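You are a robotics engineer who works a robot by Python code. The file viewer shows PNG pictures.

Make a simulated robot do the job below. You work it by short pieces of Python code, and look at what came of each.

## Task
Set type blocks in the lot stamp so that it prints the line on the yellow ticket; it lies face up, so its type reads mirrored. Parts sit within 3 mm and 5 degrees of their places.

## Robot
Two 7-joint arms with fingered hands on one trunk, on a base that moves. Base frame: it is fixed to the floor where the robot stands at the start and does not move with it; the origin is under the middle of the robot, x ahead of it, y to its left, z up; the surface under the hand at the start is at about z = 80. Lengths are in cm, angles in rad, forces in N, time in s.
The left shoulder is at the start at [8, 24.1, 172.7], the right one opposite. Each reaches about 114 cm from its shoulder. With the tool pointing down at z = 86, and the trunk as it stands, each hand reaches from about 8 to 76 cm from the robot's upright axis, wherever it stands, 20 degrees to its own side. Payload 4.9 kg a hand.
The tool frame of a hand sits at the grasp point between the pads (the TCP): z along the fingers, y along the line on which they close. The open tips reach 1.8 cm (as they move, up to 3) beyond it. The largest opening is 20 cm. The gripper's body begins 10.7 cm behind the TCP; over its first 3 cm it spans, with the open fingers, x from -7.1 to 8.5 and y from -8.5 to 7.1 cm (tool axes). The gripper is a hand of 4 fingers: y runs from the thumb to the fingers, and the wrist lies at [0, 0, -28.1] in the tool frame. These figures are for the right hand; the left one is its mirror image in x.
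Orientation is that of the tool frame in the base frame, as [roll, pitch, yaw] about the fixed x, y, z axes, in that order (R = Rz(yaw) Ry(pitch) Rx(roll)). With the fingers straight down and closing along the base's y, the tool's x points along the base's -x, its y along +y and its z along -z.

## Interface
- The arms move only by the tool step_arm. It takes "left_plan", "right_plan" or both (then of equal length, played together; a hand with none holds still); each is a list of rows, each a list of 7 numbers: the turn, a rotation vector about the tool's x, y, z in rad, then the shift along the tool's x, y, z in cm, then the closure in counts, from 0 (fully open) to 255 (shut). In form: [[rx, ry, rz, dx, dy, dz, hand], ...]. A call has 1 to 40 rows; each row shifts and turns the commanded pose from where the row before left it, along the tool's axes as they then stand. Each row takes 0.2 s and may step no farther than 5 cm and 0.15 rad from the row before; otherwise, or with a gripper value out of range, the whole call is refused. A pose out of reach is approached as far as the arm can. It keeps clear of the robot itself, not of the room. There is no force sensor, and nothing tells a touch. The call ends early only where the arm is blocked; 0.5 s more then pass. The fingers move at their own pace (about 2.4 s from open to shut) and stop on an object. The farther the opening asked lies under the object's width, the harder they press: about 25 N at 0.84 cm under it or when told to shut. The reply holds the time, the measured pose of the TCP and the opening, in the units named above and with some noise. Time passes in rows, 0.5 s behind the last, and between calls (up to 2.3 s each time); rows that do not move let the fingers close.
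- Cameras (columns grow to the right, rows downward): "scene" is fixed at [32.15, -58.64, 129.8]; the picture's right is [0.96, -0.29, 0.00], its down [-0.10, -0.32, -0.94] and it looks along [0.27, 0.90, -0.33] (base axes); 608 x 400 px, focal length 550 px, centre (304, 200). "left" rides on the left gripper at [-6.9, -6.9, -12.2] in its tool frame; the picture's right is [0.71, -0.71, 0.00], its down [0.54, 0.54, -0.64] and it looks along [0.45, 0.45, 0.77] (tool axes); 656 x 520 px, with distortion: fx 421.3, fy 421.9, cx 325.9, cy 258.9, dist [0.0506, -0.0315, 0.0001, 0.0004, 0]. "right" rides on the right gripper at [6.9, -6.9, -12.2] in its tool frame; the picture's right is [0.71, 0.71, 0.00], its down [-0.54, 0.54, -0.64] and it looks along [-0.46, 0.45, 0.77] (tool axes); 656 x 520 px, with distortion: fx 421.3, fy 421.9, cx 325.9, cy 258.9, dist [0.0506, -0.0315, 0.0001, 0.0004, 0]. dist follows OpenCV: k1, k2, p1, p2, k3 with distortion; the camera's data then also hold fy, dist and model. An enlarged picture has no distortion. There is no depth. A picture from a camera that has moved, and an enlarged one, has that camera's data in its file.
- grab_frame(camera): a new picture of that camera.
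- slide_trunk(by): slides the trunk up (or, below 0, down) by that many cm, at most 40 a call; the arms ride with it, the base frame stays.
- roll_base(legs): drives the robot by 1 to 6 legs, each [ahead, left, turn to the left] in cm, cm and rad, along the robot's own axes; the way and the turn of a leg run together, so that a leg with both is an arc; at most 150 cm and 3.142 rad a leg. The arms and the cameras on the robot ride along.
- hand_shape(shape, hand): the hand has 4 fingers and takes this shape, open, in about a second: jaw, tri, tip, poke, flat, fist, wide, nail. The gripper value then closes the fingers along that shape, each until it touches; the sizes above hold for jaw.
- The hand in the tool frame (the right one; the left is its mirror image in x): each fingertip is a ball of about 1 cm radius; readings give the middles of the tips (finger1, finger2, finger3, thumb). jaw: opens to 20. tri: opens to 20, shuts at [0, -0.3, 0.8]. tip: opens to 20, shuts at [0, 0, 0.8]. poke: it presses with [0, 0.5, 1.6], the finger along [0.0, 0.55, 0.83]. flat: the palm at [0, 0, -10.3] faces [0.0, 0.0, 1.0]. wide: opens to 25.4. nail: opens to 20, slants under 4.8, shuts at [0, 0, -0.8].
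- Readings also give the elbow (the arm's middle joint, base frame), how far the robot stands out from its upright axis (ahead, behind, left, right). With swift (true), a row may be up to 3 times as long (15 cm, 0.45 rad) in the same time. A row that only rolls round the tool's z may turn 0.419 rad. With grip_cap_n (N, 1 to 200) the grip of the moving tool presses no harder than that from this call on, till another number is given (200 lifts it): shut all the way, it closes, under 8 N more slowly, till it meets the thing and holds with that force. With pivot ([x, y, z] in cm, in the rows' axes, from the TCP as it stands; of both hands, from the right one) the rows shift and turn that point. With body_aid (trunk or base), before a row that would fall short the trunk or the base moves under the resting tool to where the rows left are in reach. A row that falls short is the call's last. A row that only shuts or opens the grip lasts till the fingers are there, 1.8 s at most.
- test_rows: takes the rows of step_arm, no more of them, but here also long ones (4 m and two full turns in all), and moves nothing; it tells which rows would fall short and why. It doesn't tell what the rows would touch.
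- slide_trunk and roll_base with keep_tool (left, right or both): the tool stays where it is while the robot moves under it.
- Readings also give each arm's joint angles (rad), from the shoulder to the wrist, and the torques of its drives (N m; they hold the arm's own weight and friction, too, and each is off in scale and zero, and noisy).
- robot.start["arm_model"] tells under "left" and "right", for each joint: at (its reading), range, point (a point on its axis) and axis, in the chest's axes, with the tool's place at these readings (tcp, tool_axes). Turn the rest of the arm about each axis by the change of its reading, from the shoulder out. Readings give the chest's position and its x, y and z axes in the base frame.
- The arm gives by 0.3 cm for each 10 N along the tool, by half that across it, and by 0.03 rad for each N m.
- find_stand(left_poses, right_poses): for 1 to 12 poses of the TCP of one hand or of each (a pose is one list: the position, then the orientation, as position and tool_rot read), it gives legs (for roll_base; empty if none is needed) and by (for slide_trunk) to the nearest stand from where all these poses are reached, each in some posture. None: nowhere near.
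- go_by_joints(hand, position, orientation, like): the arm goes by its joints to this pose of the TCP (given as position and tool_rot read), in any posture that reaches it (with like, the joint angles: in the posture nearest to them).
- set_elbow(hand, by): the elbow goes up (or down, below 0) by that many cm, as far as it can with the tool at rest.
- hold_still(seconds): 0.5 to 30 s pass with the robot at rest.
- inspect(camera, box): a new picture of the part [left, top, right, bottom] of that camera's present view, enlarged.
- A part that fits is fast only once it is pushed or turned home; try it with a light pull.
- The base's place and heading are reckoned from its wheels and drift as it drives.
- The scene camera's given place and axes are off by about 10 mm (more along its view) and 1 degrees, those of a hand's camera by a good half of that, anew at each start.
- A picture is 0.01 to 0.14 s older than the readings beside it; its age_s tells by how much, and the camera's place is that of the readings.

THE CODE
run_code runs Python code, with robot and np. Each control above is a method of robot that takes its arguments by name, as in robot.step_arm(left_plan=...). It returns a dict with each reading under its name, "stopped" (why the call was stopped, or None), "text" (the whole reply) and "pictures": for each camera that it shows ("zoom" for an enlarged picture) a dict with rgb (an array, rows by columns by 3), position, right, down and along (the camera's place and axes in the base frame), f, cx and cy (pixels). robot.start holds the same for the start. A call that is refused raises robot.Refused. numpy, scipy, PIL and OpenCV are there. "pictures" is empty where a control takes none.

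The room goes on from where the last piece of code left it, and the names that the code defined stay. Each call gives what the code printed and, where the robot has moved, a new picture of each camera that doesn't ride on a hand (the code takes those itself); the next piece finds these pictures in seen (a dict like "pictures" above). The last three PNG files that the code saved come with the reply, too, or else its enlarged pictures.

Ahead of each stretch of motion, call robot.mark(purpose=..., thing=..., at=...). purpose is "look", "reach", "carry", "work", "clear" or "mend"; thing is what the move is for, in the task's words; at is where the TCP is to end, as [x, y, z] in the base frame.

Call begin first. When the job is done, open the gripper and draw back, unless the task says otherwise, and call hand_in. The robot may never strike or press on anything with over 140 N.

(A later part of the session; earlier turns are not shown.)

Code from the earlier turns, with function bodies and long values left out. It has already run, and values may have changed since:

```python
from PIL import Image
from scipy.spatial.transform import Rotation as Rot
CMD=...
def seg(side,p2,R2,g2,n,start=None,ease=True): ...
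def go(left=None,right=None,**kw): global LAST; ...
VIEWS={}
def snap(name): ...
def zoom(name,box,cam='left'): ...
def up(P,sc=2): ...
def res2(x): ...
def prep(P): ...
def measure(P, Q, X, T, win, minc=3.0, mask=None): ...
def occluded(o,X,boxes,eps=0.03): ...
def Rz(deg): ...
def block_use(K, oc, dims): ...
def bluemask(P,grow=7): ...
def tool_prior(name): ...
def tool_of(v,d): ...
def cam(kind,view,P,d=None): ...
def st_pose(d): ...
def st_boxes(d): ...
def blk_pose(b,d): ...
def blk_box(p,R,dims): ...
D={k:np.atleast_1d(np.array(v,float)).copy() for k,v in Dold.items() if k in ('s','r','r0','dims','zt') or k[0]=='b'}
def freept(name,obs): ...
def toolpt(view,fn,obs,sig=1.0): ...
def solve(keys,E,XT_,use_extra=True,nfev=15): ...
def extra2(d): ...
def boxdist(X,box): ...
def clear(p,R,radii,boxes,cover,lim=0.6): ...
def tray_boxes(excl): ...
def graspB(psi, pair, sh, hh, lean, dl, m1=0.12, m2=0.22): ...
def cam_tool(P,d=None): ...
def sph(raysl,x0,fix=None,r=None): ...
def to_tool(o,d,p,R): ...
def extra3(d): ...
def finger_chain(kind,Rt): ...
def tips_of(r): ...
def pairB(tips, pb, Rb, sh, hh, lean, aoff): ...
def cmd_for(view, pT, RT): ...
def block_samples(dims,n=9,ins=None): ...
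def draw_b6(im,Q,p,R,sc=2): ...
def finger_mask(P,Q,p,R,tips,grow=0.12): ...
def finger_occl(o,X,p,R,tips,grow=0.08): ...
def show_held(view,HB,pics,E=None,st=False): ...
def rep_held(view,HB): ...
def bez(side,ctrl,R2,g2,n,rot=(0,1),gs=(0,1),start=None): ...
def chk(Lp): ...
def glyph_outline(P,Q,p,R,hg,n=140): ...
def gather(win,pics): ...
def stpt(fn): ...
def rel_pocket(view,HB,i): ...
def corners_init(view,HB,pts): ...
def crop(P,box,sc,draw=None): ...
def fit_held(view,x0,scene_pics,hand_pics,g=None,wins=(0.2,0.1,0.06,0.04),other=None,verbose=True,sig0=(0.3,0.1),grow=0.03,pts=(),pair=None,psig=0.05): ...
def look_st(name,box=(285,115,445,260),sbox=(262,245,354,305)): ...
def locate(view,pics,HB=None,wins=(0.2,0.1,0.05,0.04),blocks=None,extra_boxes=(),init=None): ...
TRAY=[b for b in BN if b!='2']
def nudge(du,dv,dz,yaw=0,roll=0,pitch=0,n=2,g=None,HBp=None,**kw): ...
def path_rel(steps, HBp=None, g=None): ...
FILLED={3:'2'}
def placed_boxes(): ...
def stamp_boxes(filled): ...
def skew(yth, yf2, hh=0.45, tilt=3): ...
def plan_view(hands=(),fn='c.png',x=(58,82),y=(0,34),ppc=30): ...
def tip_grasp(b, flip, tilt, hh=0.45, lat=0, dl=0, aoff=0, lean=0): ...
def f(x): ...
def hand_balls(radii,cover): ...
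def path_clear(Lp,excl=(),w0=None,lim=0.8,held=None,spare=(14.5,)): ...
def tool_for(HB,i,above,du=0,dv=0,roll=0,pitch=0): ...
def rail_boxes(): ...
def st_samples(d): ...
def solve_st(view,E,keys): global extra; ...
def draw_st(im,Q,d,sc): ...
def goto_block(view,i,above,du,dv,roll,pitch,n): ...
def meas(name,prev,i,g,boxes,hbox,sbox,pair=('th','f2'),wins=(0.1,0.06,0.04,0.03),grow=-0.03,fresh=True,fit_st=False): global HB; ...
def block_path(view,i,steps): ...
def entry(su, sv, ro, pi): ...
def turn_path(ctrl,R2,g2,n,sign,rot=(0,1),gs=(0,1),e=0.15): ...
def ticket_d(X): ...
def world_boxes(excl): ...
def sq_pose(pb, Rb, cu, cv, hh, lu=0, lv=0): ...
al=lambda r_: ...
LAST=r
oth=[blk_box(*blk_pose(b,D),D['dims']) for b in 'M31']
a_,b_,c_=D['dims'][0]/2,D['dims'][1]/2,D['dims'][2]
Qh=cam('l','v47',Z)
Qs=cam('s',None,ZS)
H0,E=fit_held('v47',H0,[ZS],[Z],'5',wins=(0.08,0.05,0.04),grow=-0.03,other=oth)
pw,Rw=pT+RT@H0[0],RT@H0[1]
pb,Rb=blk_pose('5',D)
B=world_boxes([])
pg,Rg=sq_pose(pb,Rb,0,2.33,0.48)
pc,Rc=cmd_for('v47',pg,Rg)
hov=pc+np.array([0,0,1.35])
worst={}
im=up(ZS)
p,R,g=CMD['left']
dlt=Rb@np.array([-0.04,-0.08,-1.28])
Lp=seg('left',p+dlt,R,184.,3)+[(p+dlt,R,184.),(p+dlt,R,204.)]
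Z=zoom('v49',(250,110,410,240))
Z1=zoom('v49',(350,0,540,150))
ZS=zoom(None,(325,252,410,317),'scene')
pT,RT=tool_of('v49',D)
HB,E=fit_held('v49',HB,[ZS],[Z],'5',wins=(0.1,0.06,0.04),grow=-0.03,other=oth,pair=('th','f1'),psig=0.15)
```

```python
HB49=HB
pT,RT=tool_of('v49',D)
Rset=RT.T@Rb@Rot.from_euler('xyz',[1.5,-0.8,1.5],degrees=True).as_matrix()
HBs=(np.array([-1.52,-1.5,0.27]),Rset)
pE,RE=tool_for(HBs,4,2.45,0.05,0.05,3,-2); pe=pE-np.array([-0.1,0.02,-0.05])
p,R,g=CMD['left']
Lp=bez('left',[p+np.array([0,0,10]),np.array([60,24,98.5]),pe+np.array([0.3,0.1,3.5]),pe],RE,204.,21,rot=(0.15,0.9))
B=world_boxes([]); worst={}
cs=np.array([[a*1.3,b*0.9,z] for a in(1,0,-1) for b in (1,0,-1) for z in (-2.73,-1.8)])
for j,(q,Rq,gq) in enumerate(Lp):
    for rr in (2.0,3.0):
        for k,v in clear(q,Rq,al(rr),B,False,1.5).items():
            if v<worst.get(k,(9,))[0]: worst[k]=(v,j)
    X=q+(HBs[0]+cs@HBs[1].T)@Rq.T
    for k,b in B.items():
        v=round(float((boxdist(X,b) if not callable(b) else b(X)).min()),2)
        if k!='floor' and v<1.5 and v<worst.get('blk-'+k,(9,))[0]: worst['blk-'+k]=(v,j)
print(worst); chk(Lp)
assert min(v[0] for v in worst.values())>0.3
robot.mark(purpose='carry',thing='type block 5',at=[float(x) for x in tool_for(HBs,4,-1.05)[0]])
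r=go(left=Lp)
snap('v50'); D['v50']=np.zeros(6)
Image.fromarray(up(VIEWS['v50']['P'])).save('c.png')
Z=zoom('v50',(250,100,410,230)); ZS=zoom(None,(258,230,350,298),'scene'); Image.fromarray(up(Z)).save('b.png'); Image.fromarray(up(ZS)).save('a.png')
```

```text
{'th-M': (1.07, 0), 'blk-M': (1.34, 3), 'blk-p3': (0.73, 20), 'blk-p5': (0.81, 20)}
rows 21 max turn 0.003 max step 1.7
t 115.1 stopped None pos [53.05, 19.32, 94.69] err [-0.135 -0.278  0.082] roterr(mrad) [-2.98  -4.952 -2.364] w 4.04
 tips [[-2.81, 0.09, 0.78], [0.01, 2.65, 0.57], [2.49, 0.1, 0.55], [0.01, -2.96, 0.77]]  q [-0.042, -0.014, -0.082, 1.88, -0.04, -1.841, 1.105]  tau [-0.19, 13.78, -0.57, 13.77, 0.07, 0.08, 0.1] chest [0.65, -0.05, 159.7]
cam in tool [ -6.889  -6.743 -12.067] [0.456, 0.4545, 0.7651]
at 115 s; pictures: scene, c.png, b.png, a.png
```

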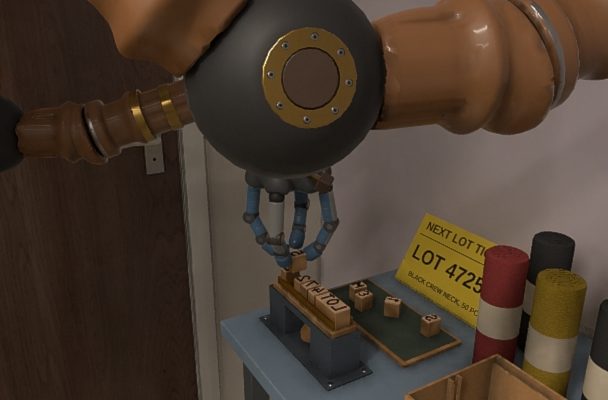

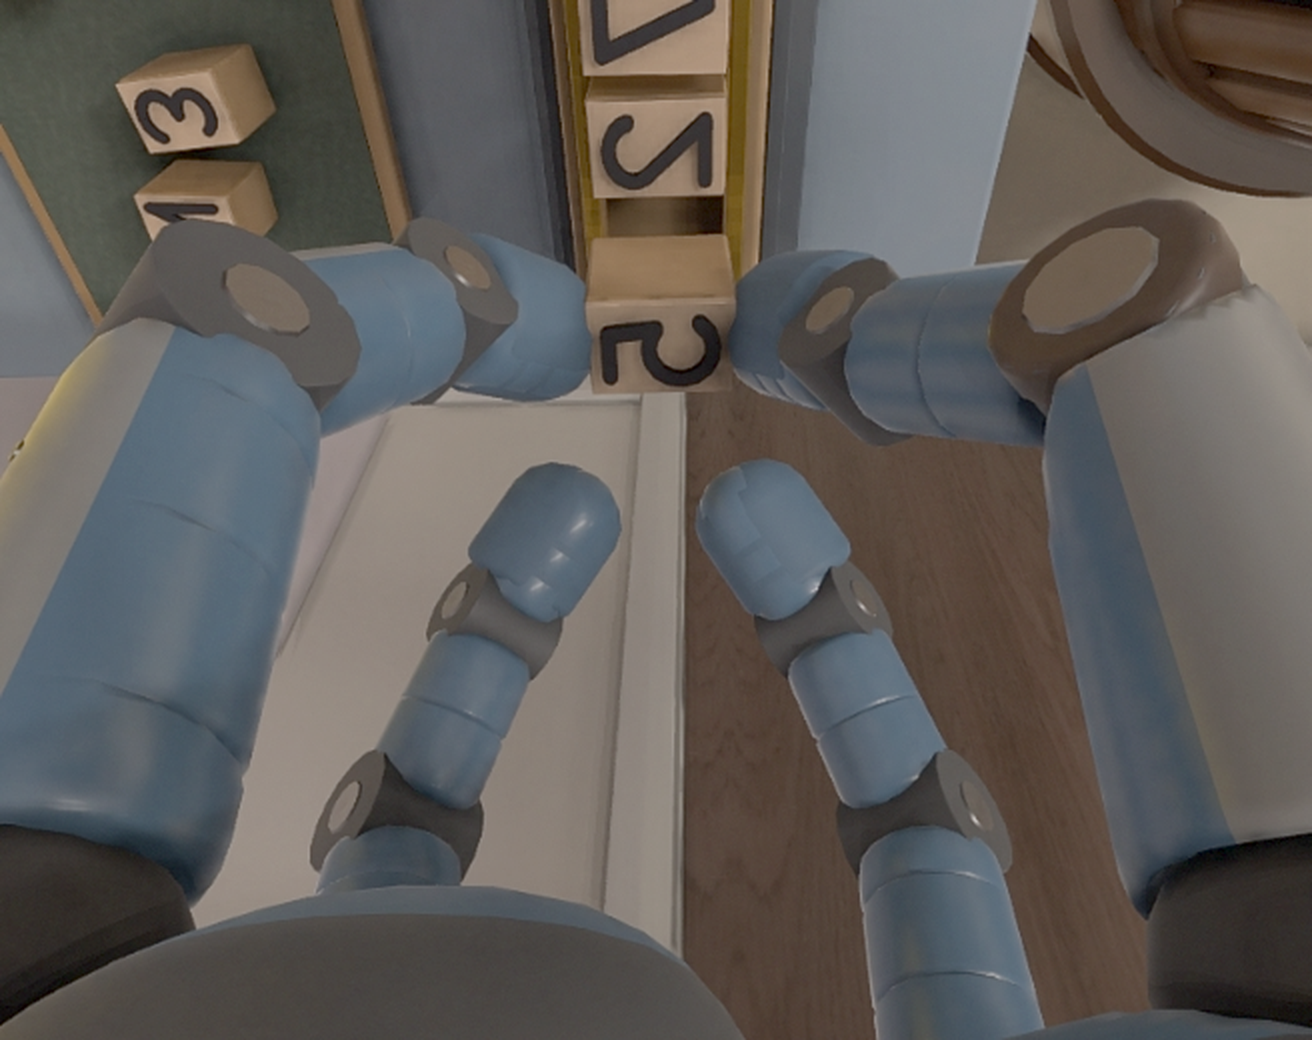

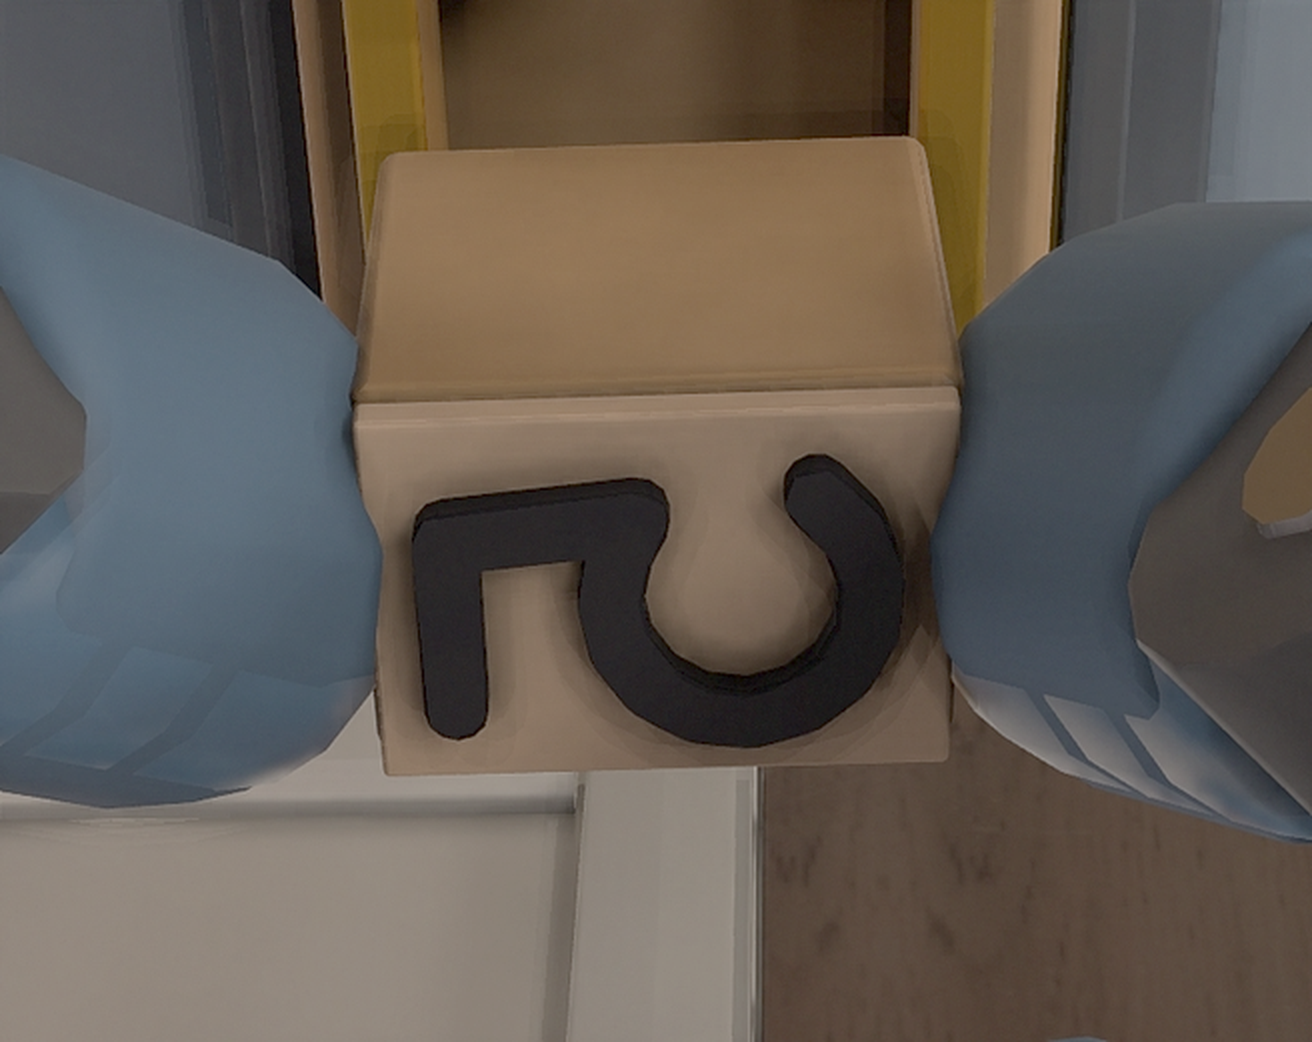

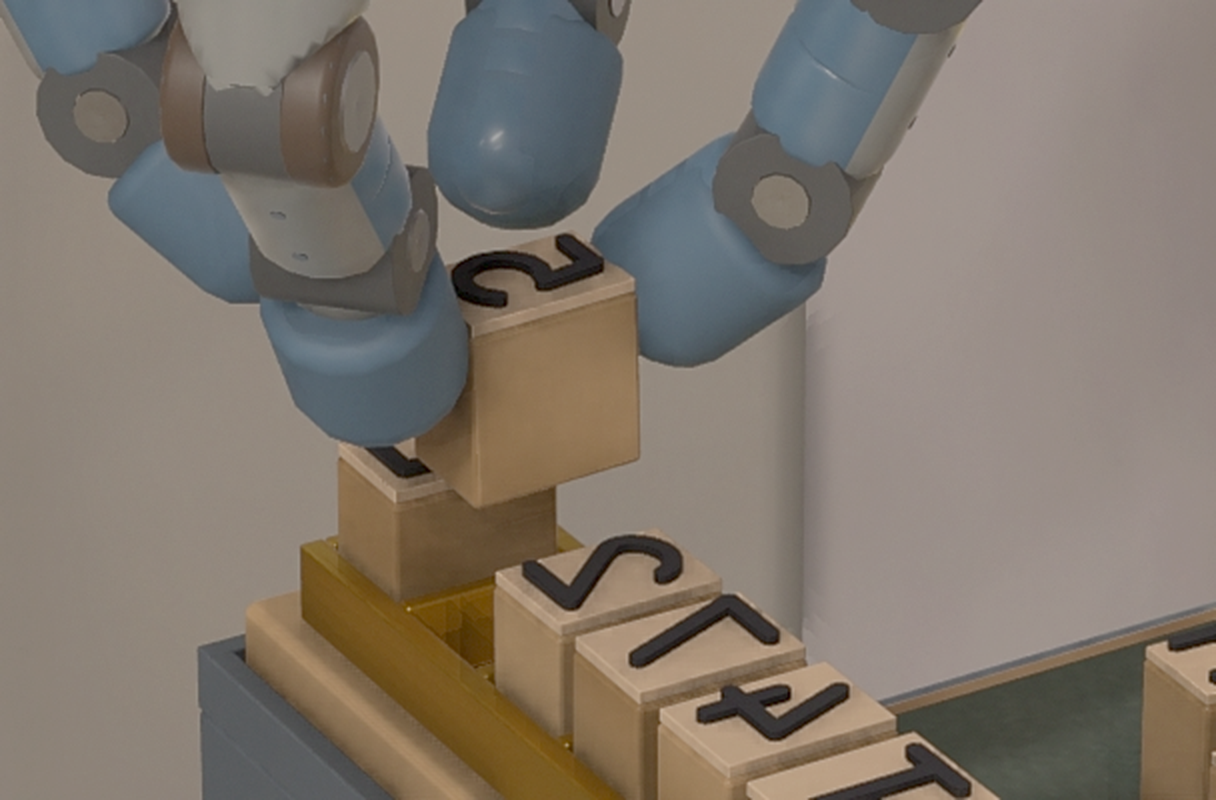

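```python
BX5=[((250,0,410,130),'s'),((40,10,170,125),'b')]
pics=[(zoom('v50',b),w) for b,w in BX5]
locate('v50',pics+[(Z,'s')],HBs,wins=(0.3,0.15,0.08,0.05,0.04),extra_boxes=placed_boxes())
pT,RT=tool_of('v50',D); Qh=cam('l','v50',Z); Qs=cam('s',None,ZS)
HB=corners_init('v50',HBs,[(Qh,[a_,-b_,0],(354,420)),(Qh,[a_,b_,0],(384,775)),(Qh,[-a_,b_,0],(948,760)),(Qh,[-a_,-b_,0],(961,402)),(Qh,[a_,-b_,-c_],(386,152)),(Qh,[-a_,-b_,-c_],(920,135)),(Qs,[a_,-b_,0],(636,279)),(Qs,[-a_,-b_,-c_],(481,509)),(Qs,[a_,-b_,-c_],(640,460))])
HB,E=fit_held('v50',HB,[ZS],[Z],'5',wins=(0.08,0.05,0.04,0.03),pair=('th','f1'),grow=-0.03,other=rail_boxes()+placed_boxes(),psig=0.15); rep_held('v50',HB); rel_pocket('v50',HB,4)
show_held('v50',HB,[('s',ZS),('l',Z)],E,st=True)
def seat_fit(view,i,g,ZS_,Zh,held=None):
    pT,RT=tool_of(view,D); ps,Rs=st_pose(D)
    H=(RT.T@(ps+Rs@np.array([0,(i-3)*D['sd'][0],1.64])-pT),RT.T@Rs)
    o=rail_boxes()+[b for j,b in zip(FILLED,placed_boxes()) if j!=i]+([blk_box(pT+RT@held[0],RT@held[1],D['dims'])] if held else [])
    H,E=fit_held(view,H,[ZS_],[Zh],g,wins=(0.12,0.06,0.04,0.03),grow=0.0,other=o); rel_pocket(view,H,i); print('  top centre',Rs.T@(pT+RT@H[0]-ps)-np.array([0,(i-3)*D['sd'][0],0])); return H
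print('block 2 in v50'); H2=seat_fit('v50',3,'2',ZS,pics[0][0],HB)
print('block 2 in v42'); seat_fit('v42',3,'2',ZS,VIEWS['v42']['zoom'][2])
print('block 2 in v34'); seat_fit('v34',3,'2',ZS,VIEWS['v34']['Z'])
im=up(pics[0][0]); Q=cam('l','v50',pics[0][0]); draw_st(im,Q,D,2); draw_b6(im,Q,pT+RT@H2[0],RT@H2[1]); Image.fromarray(im).save('c.png')
```

```text
locate 4.8 [('st', 36), ('bM', 32), ('b3', 62), ('st', 7)] d [-0.024  0.1    0.018] [0.229 0.981 0.602] true-cmd [-0.127 -0.112  0.035] [-2.018 -3.175 -1.582]
init [ 0.115  0.094  0.198  0.025 -0.026  0.003] [-3.5 -0.6 -1.7  3.   2.4  2.5  2.9 -0.9 -2.7 -0.9  1.1 -0.8  0.2  3.
 -3.3  3.2  0.6  2.4]
held cost 31.8 n [255, 288] sd [0.004 0.004 0.006] [0.134 0.14  0.199]
in tool [-1.463 -1.465  0.335] world euler [ 1.261 -1.905 13.226]
  f1 [ 2.054  0.095 -0.451]
  f2 [ 1.973  3.902 -0.216]
  f3 [-1.584  3.947 -0.185]
  th [-2.1    0.044 -0.428]
bottom centre (u,v,above rim) [-0.026 -0.09   2.474] angles [ 1.26  -1.905 -0.21 ]
block 2 in v50
held cost 25.0 n [260, 290] sd [0.003 0.003 0.008] [0.476 0.313 0.207]
bottom centre (u,v,above rim) [-0.043 -0.131 -1.067] angles [-1.065  1.111  0.543]
  top centre [ 0.009 -0.079  1.662]
block 2 in v42
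held cost 16.8 n [233, 269] sd [0.003 0.004 0.006] [0.308 0.291 0.207]
bottom centre (u,v,above rim) [ 0.013 -0.002 -1.1  ] angles [ 0.932 -0.11   0.099]
  top centre [ 0.008 -0.047  1.63 ]
block 2 in v34
held cost 16.4 n [233, 286] sd [0.003 0.004 0.005] [0.267 0.246 0.155]
bottom centre (u,v,above rim) [ 0.055 -0.017 -1.11 ] angles [ 0.108 -0.363  0.371]
  top centre [ 0.038 -0.023  1.62 ]
at 115 s; pictures: a.png, b.png, c.png
```

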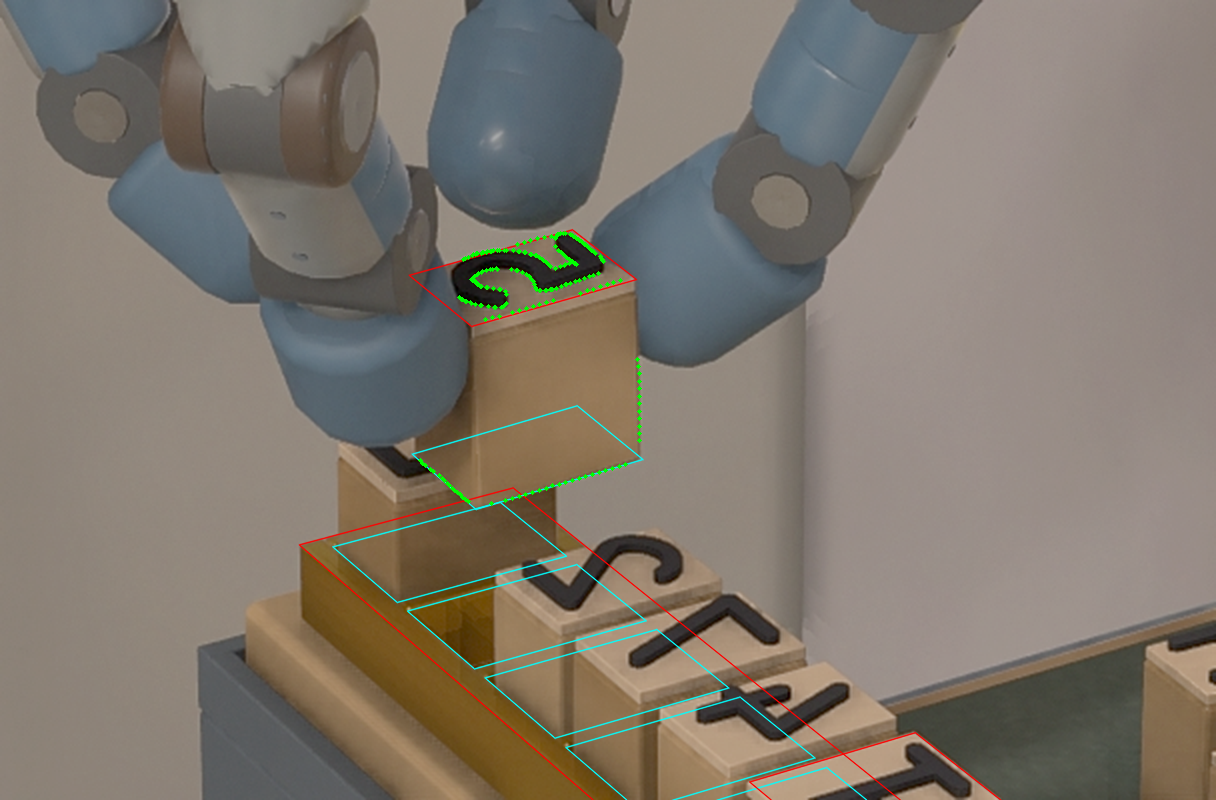

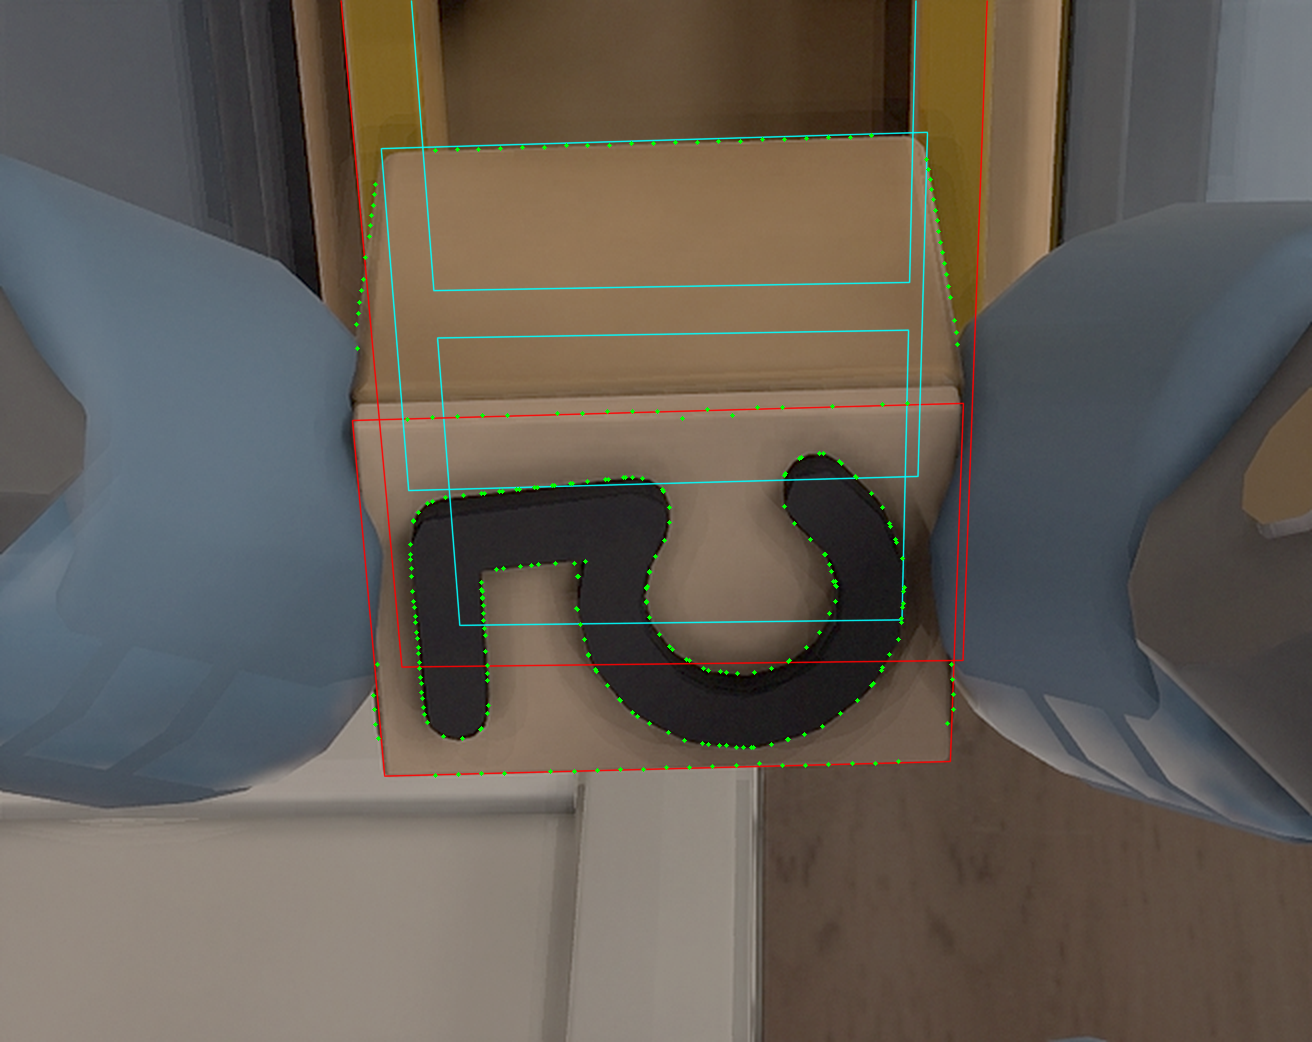

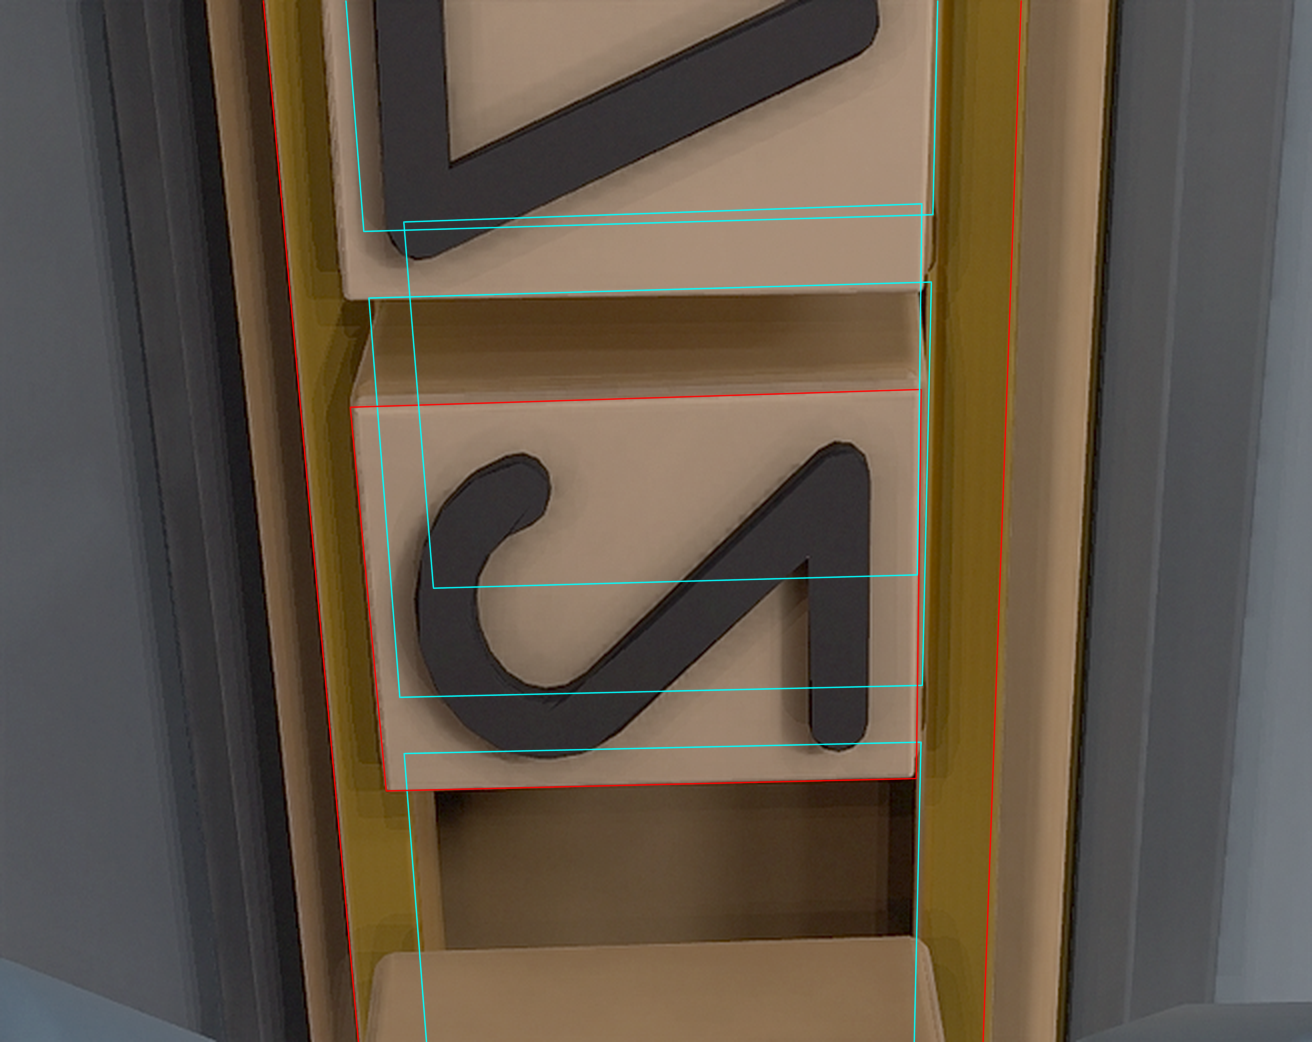

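```python
Lp=goto_block('v50',4,0.4,0.05,0.03,3,-2,7)
r=go(left=Lp)
def meas5(name,prev):
    global HB
    b=meas(name,prev,4,'5',BX5,(250,100,410,230),(258,240,350,305),pair=('th','f1'),wins=(0.12,0.08,0.05,0.04,0.03))
    V=VIEWS[name]; print('reference 2:'); H2=seat_fit(name,3,'2',V['ZS'],zoom(name,(250,30,410,160)),HB)
    pT,RT=tool_of(name,D); ps,Rs=st_pose(D); c=Rs.T@(pT+RT@H2[0]-ps)-np.array([0.02,-0.035,1.625]); print('corrected bottom',b-c); return b,c
BX5=[((250,0,410,130),'s'),((15,5,160,125),'b')]
b,c=meas5('v51','v50')
```

```text
t 116.8 stopped None pos [53.05, 19.48, 92.55] err [-0.188 -0.155 -0.042] roterr(mrad) [-2.187 -1.675 -5.361] w 3.98
 tips [[-3.14, 0.01, 0.73], [-0.07, 2.78, 0.8], [2.77, -0.02, 0.75], [0.01, -2.96, 0.77]]  q [-0.051, -0.016, -0.091, 1.831, -0.07, -1.803, 1.115]  tau [-0.67, 13.51, -0.71, 13.81, -0.08, 0.12, 0.18] chest [0.65, -0.06, 159.7]
cam in tool [ -6.673  -6.805 -12.259] [0.4544, 0.4546, 0.766]
locate 6.2 [('st', 32), ('bM', 26), ('b3', 56), ('st', 9)] d [0.127 0.018 0.085] [-0.125  0.335 -0.082] true-cmd [-0.126 -0.048  0.069] [-1.957 -2.192 -4.6  ]
held cost 23.1 n [233, 264] sd [0.005 0.004 0.008] [0.313 0.322 0.239]
in tool [-1.553 -1.512  0.36 ] world euler [ 2.439 -0.096 11.885]
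  f1 [ 2.207 -0.042 -0.31 ]
  f2 [ 2.     4.088 -0.314]
  f3 [-1.988  4.121 -0.374]
  th [-2.117  0.091 -0.467]
bottom centre (u,v,above rim) [ 0.001 -0.03   0.401] angles [ 2.438 -0.096 -1.552]
reference 2:
held cost 27.5 n [241, 288] sd [0.003 0.003 0.008] [0.468 0.287 0.199]
bottom centre (u,v,above rim) [-0.039 -0.161 -1.04 ] angles [-1.135  0.782  0.834]
  top centre [-0.003 -0.106  1.689]
corrected bottom [0.024 0.041 0.336]
at 117 s; pictures: scene, a.png, b.png
```

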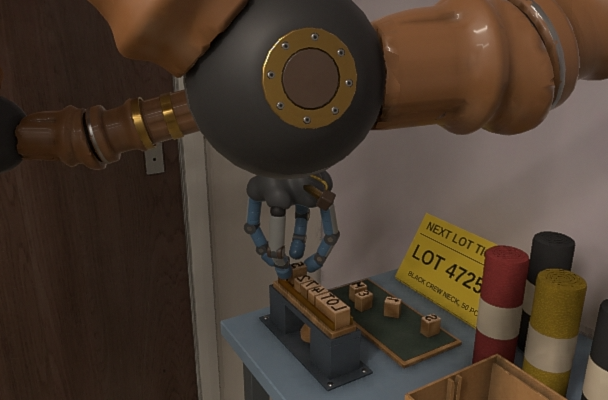

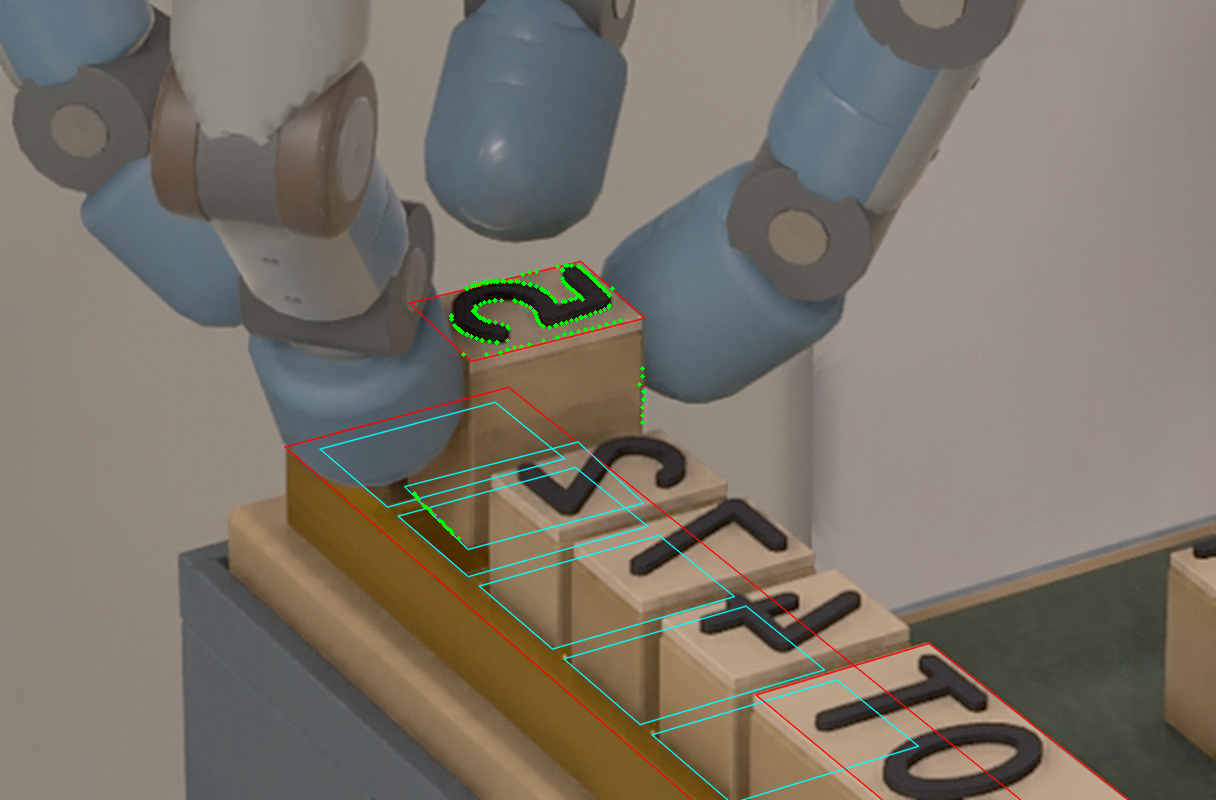

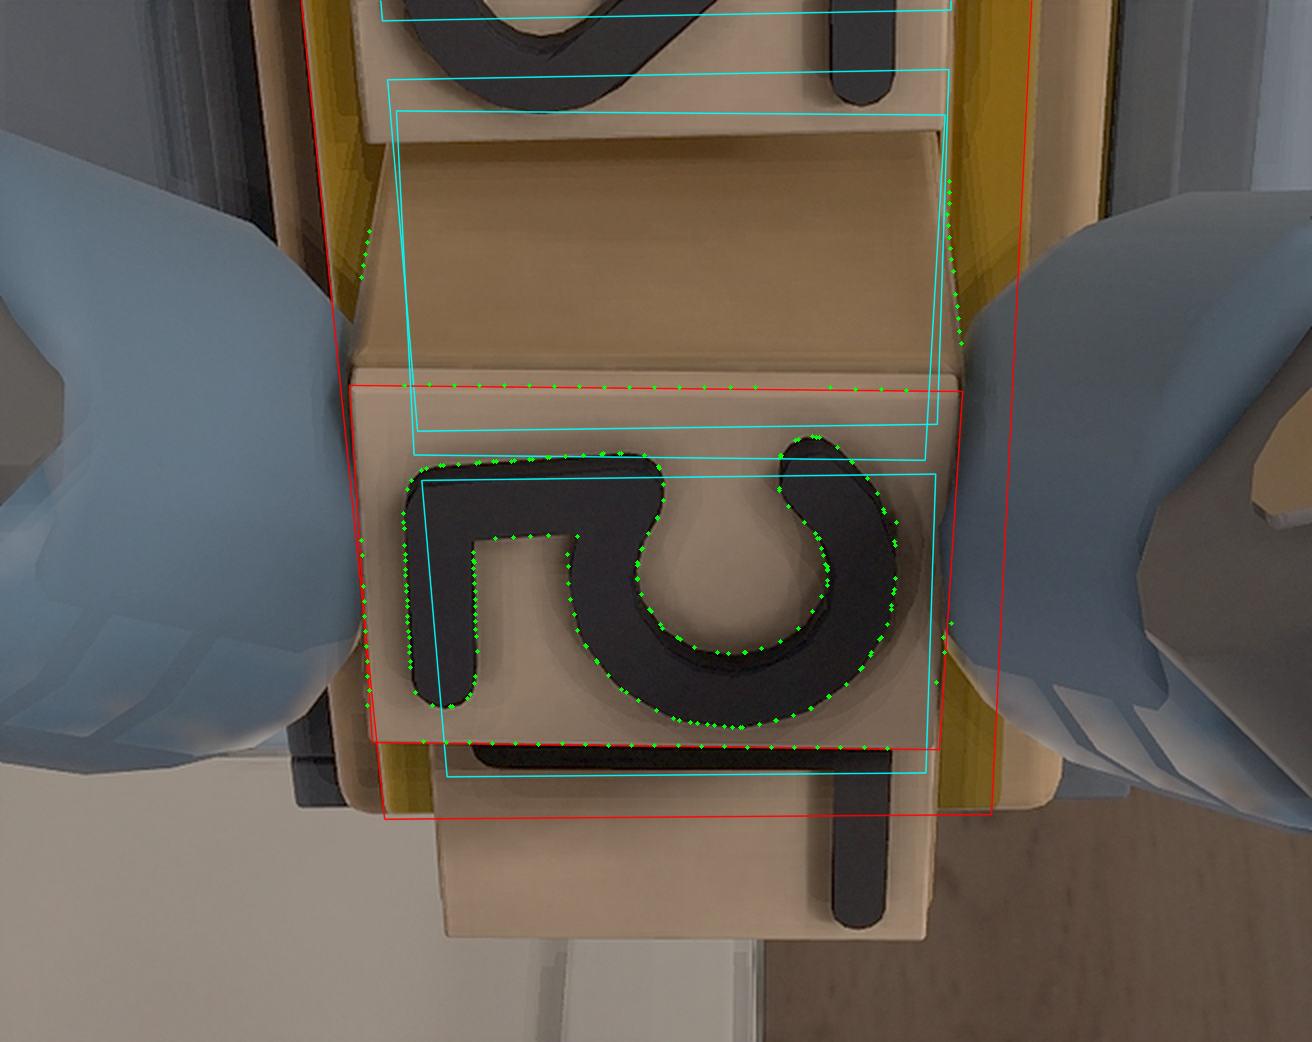

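```python
Lp=goto_block('v51',4,0.25+c[2],0.07+c[0],0.07+c[1],3,-2,3)
r=go(left=Lp)
b,c=meas5('v52','v51')
```

```text
t 117.9 stopped None pos [52.96, 19.48, 92.54] err [-0.166 -0.125  0.017] roterr(mrad) [-1.082 -5.082 -1.149] w 3.98
 tips [[-3.14, 0.01, 0.73], [-0.07, 2.78, 0.8], [2.77, -0.02, 0.75], [0.01, -2.96, 0.77]]  q [-0.058, -0.035, -0.098, 1.85, -0.094, -1.775, 1.159]  tau [-0.36, 13.39, -0.58, 13.66, -0.07, 0.13, 0.11] chest [0.64, -0.07, 159.7]
cam in tool [ -6.859  -6.925 -12.217] [0.4542, 0.452, 0.7677]
locate 7.0 [('st', 33), ('bM', 32), ('b3', 58), ('st', 6)] d [0.075 0.031 0.129] [0.029 0.038 0.068] true-cmd [-0.119 -0.123  0.131] [-2.169 -5.545  0.188]
held cost 28.8 n [160, 228] sd [0.005 0.005 0.008] [0.355 0.346 0.257]
in tool [-1.506 -1.468  0.403] world euler [-1.104 -3.404 12.705]
  f1 [ 2.203 -0.049 -0.322]
  f2 [ 1.928  4.067 -0.026]
  f3 [-2.06   4.032  0.   ]
  th [-2.125  0.017 -0.378]
bottom centre (u,v,above rim) [ 0.115 -0.206  0.34 ] angles [-1.105 -3.404 -0.732]
reference 2:
held cost 27.7 n [238, 300] sd [0.003 0.003 0.008] [0.438 0.277 0.204]
bottom centre (u,v,above rim) [-0.037 -0.158 -1.044] angles [-1.391  0.773  0.597]
  top centre [-0.001 -0.092  1.685]
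corrected bottom [ 0.136 -0.149  0.28 ]
at 118 s; pictures: scene, a.png, b.png
```

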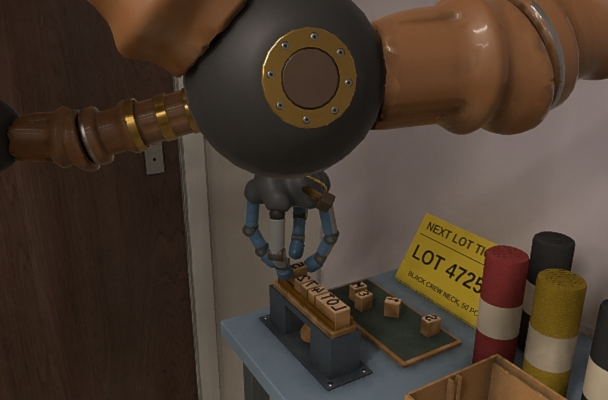

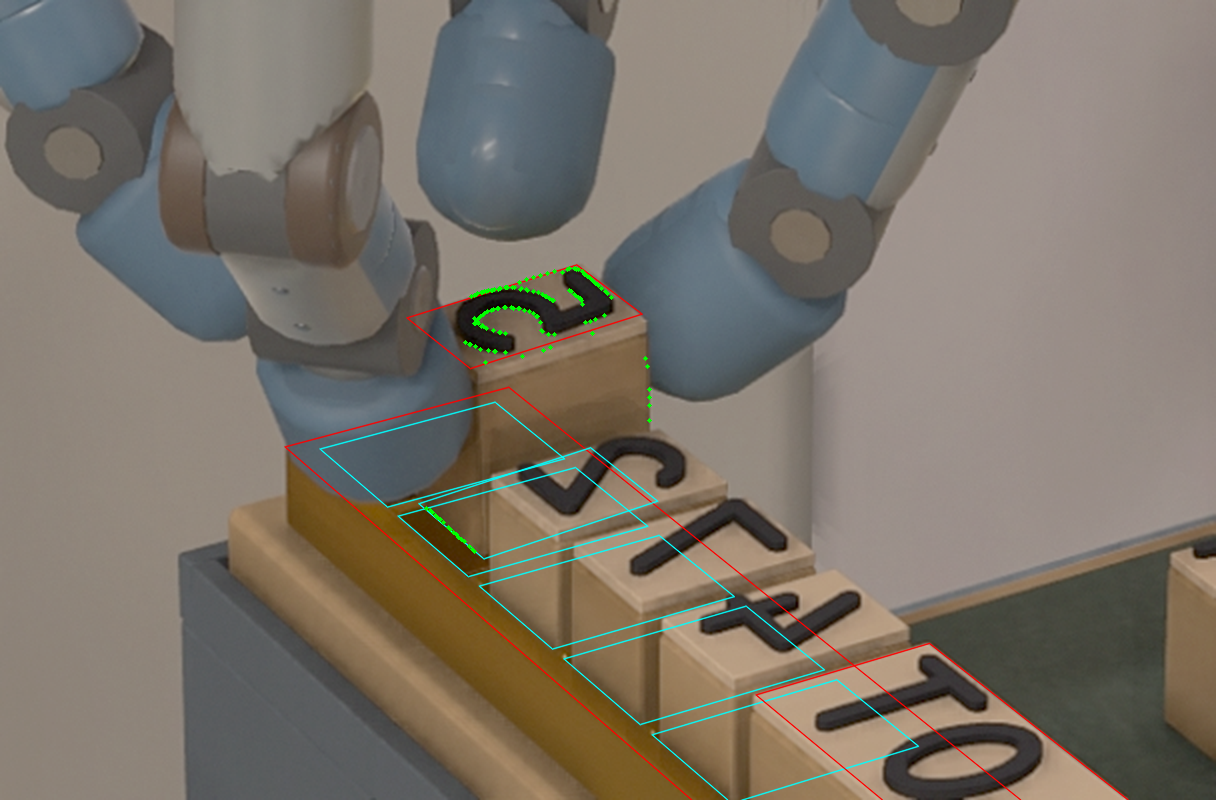

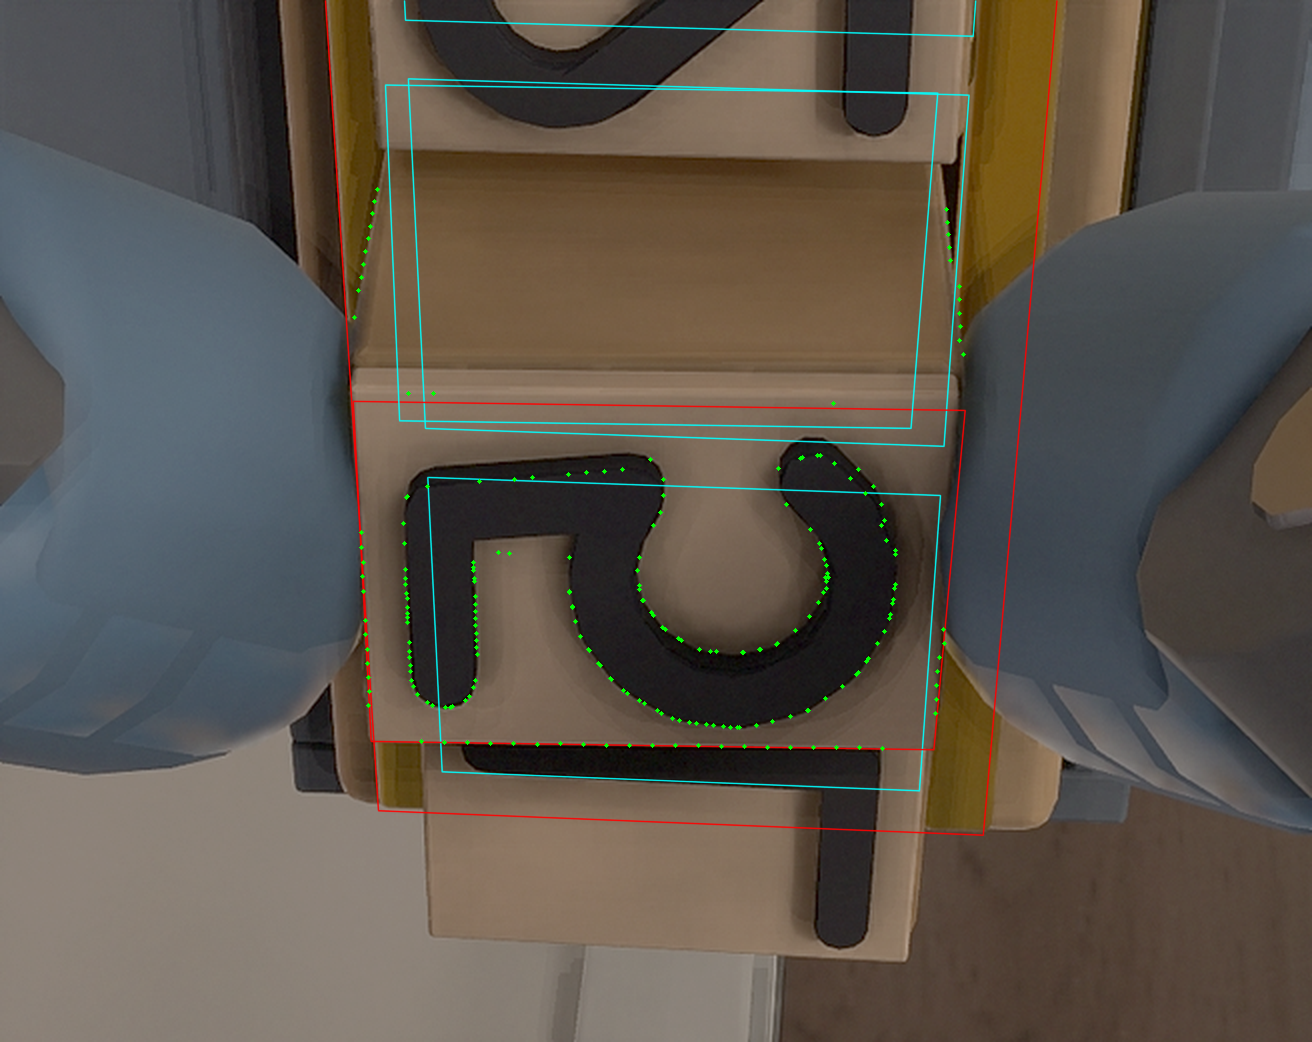

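```python
p51,R51=tool_of('v51',D)
HB51=(np.array([-1.553,-1.512,0.36]),R51.T@Rot.from_euler('xyz',[2.439,-0.096,11.885],degrees=True).as_matrix())
V=VIEWS['v52']; print('unchanged hold:'); rel_pocket('v52',HB51,4)
HB,E=fit_held('v52',HB51,[V['ZS']],[V['Z']],'5',wins=(0.04,0.03,0.03),pair=('th','f1'),grow=-0.03,other=rail_boxes()+placed_boxes(),psig=0.15,sig0=(0.1,0.02)); rep_held('v52',HB); b=rel_pocket('v52',HB,4)
print('corrected',b-c, 'turn in hand',np.degrees(Rot.from_matrix(HB51[1].T@HB[1]).as_rotvec()))
show_held('v52',HB,[('s',V['ZS']),('l',V['Z'])],E,st=True)
ZZ=zoom(None,(280,268,312,292),'scene'); im=up(ZZ); Q=cam('s',None,ZZ); pT,RT=tool_of('v52',D); Image.fromarray(im).save('c.png')
```

```text
unchanged hold:
bottom centre (u,v,above rim) [ 0.056 -0.079  0.378] angles [ 2.931 -2.182  0.283]
held cost 28.8 n [173, 257] sd [0.005 0.005 0.008] [0.328 0.339 0.271]
in tool [-1.523 -1.484  0.395] world euler [ 0.333 -3.276 12.722]
  f1 [ 2.203 -0.033 -0.322]
  f2 [ 1.929  4.089 -0.131]
  f3 [-2.06   4.055 -0.112]
  th [-2.125  0.033 -0.39 ]
bottom centre (u,v,above rim) [ 0.11  -0.161  0.346] angles [ 0.332 -3.276 -0.714]
corrected [ 0.131 -0.105  0.285] turn in hand [-2.646 -1.122 -0.964]
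at 118 s; pictures: a.png, b.png, c.png
```

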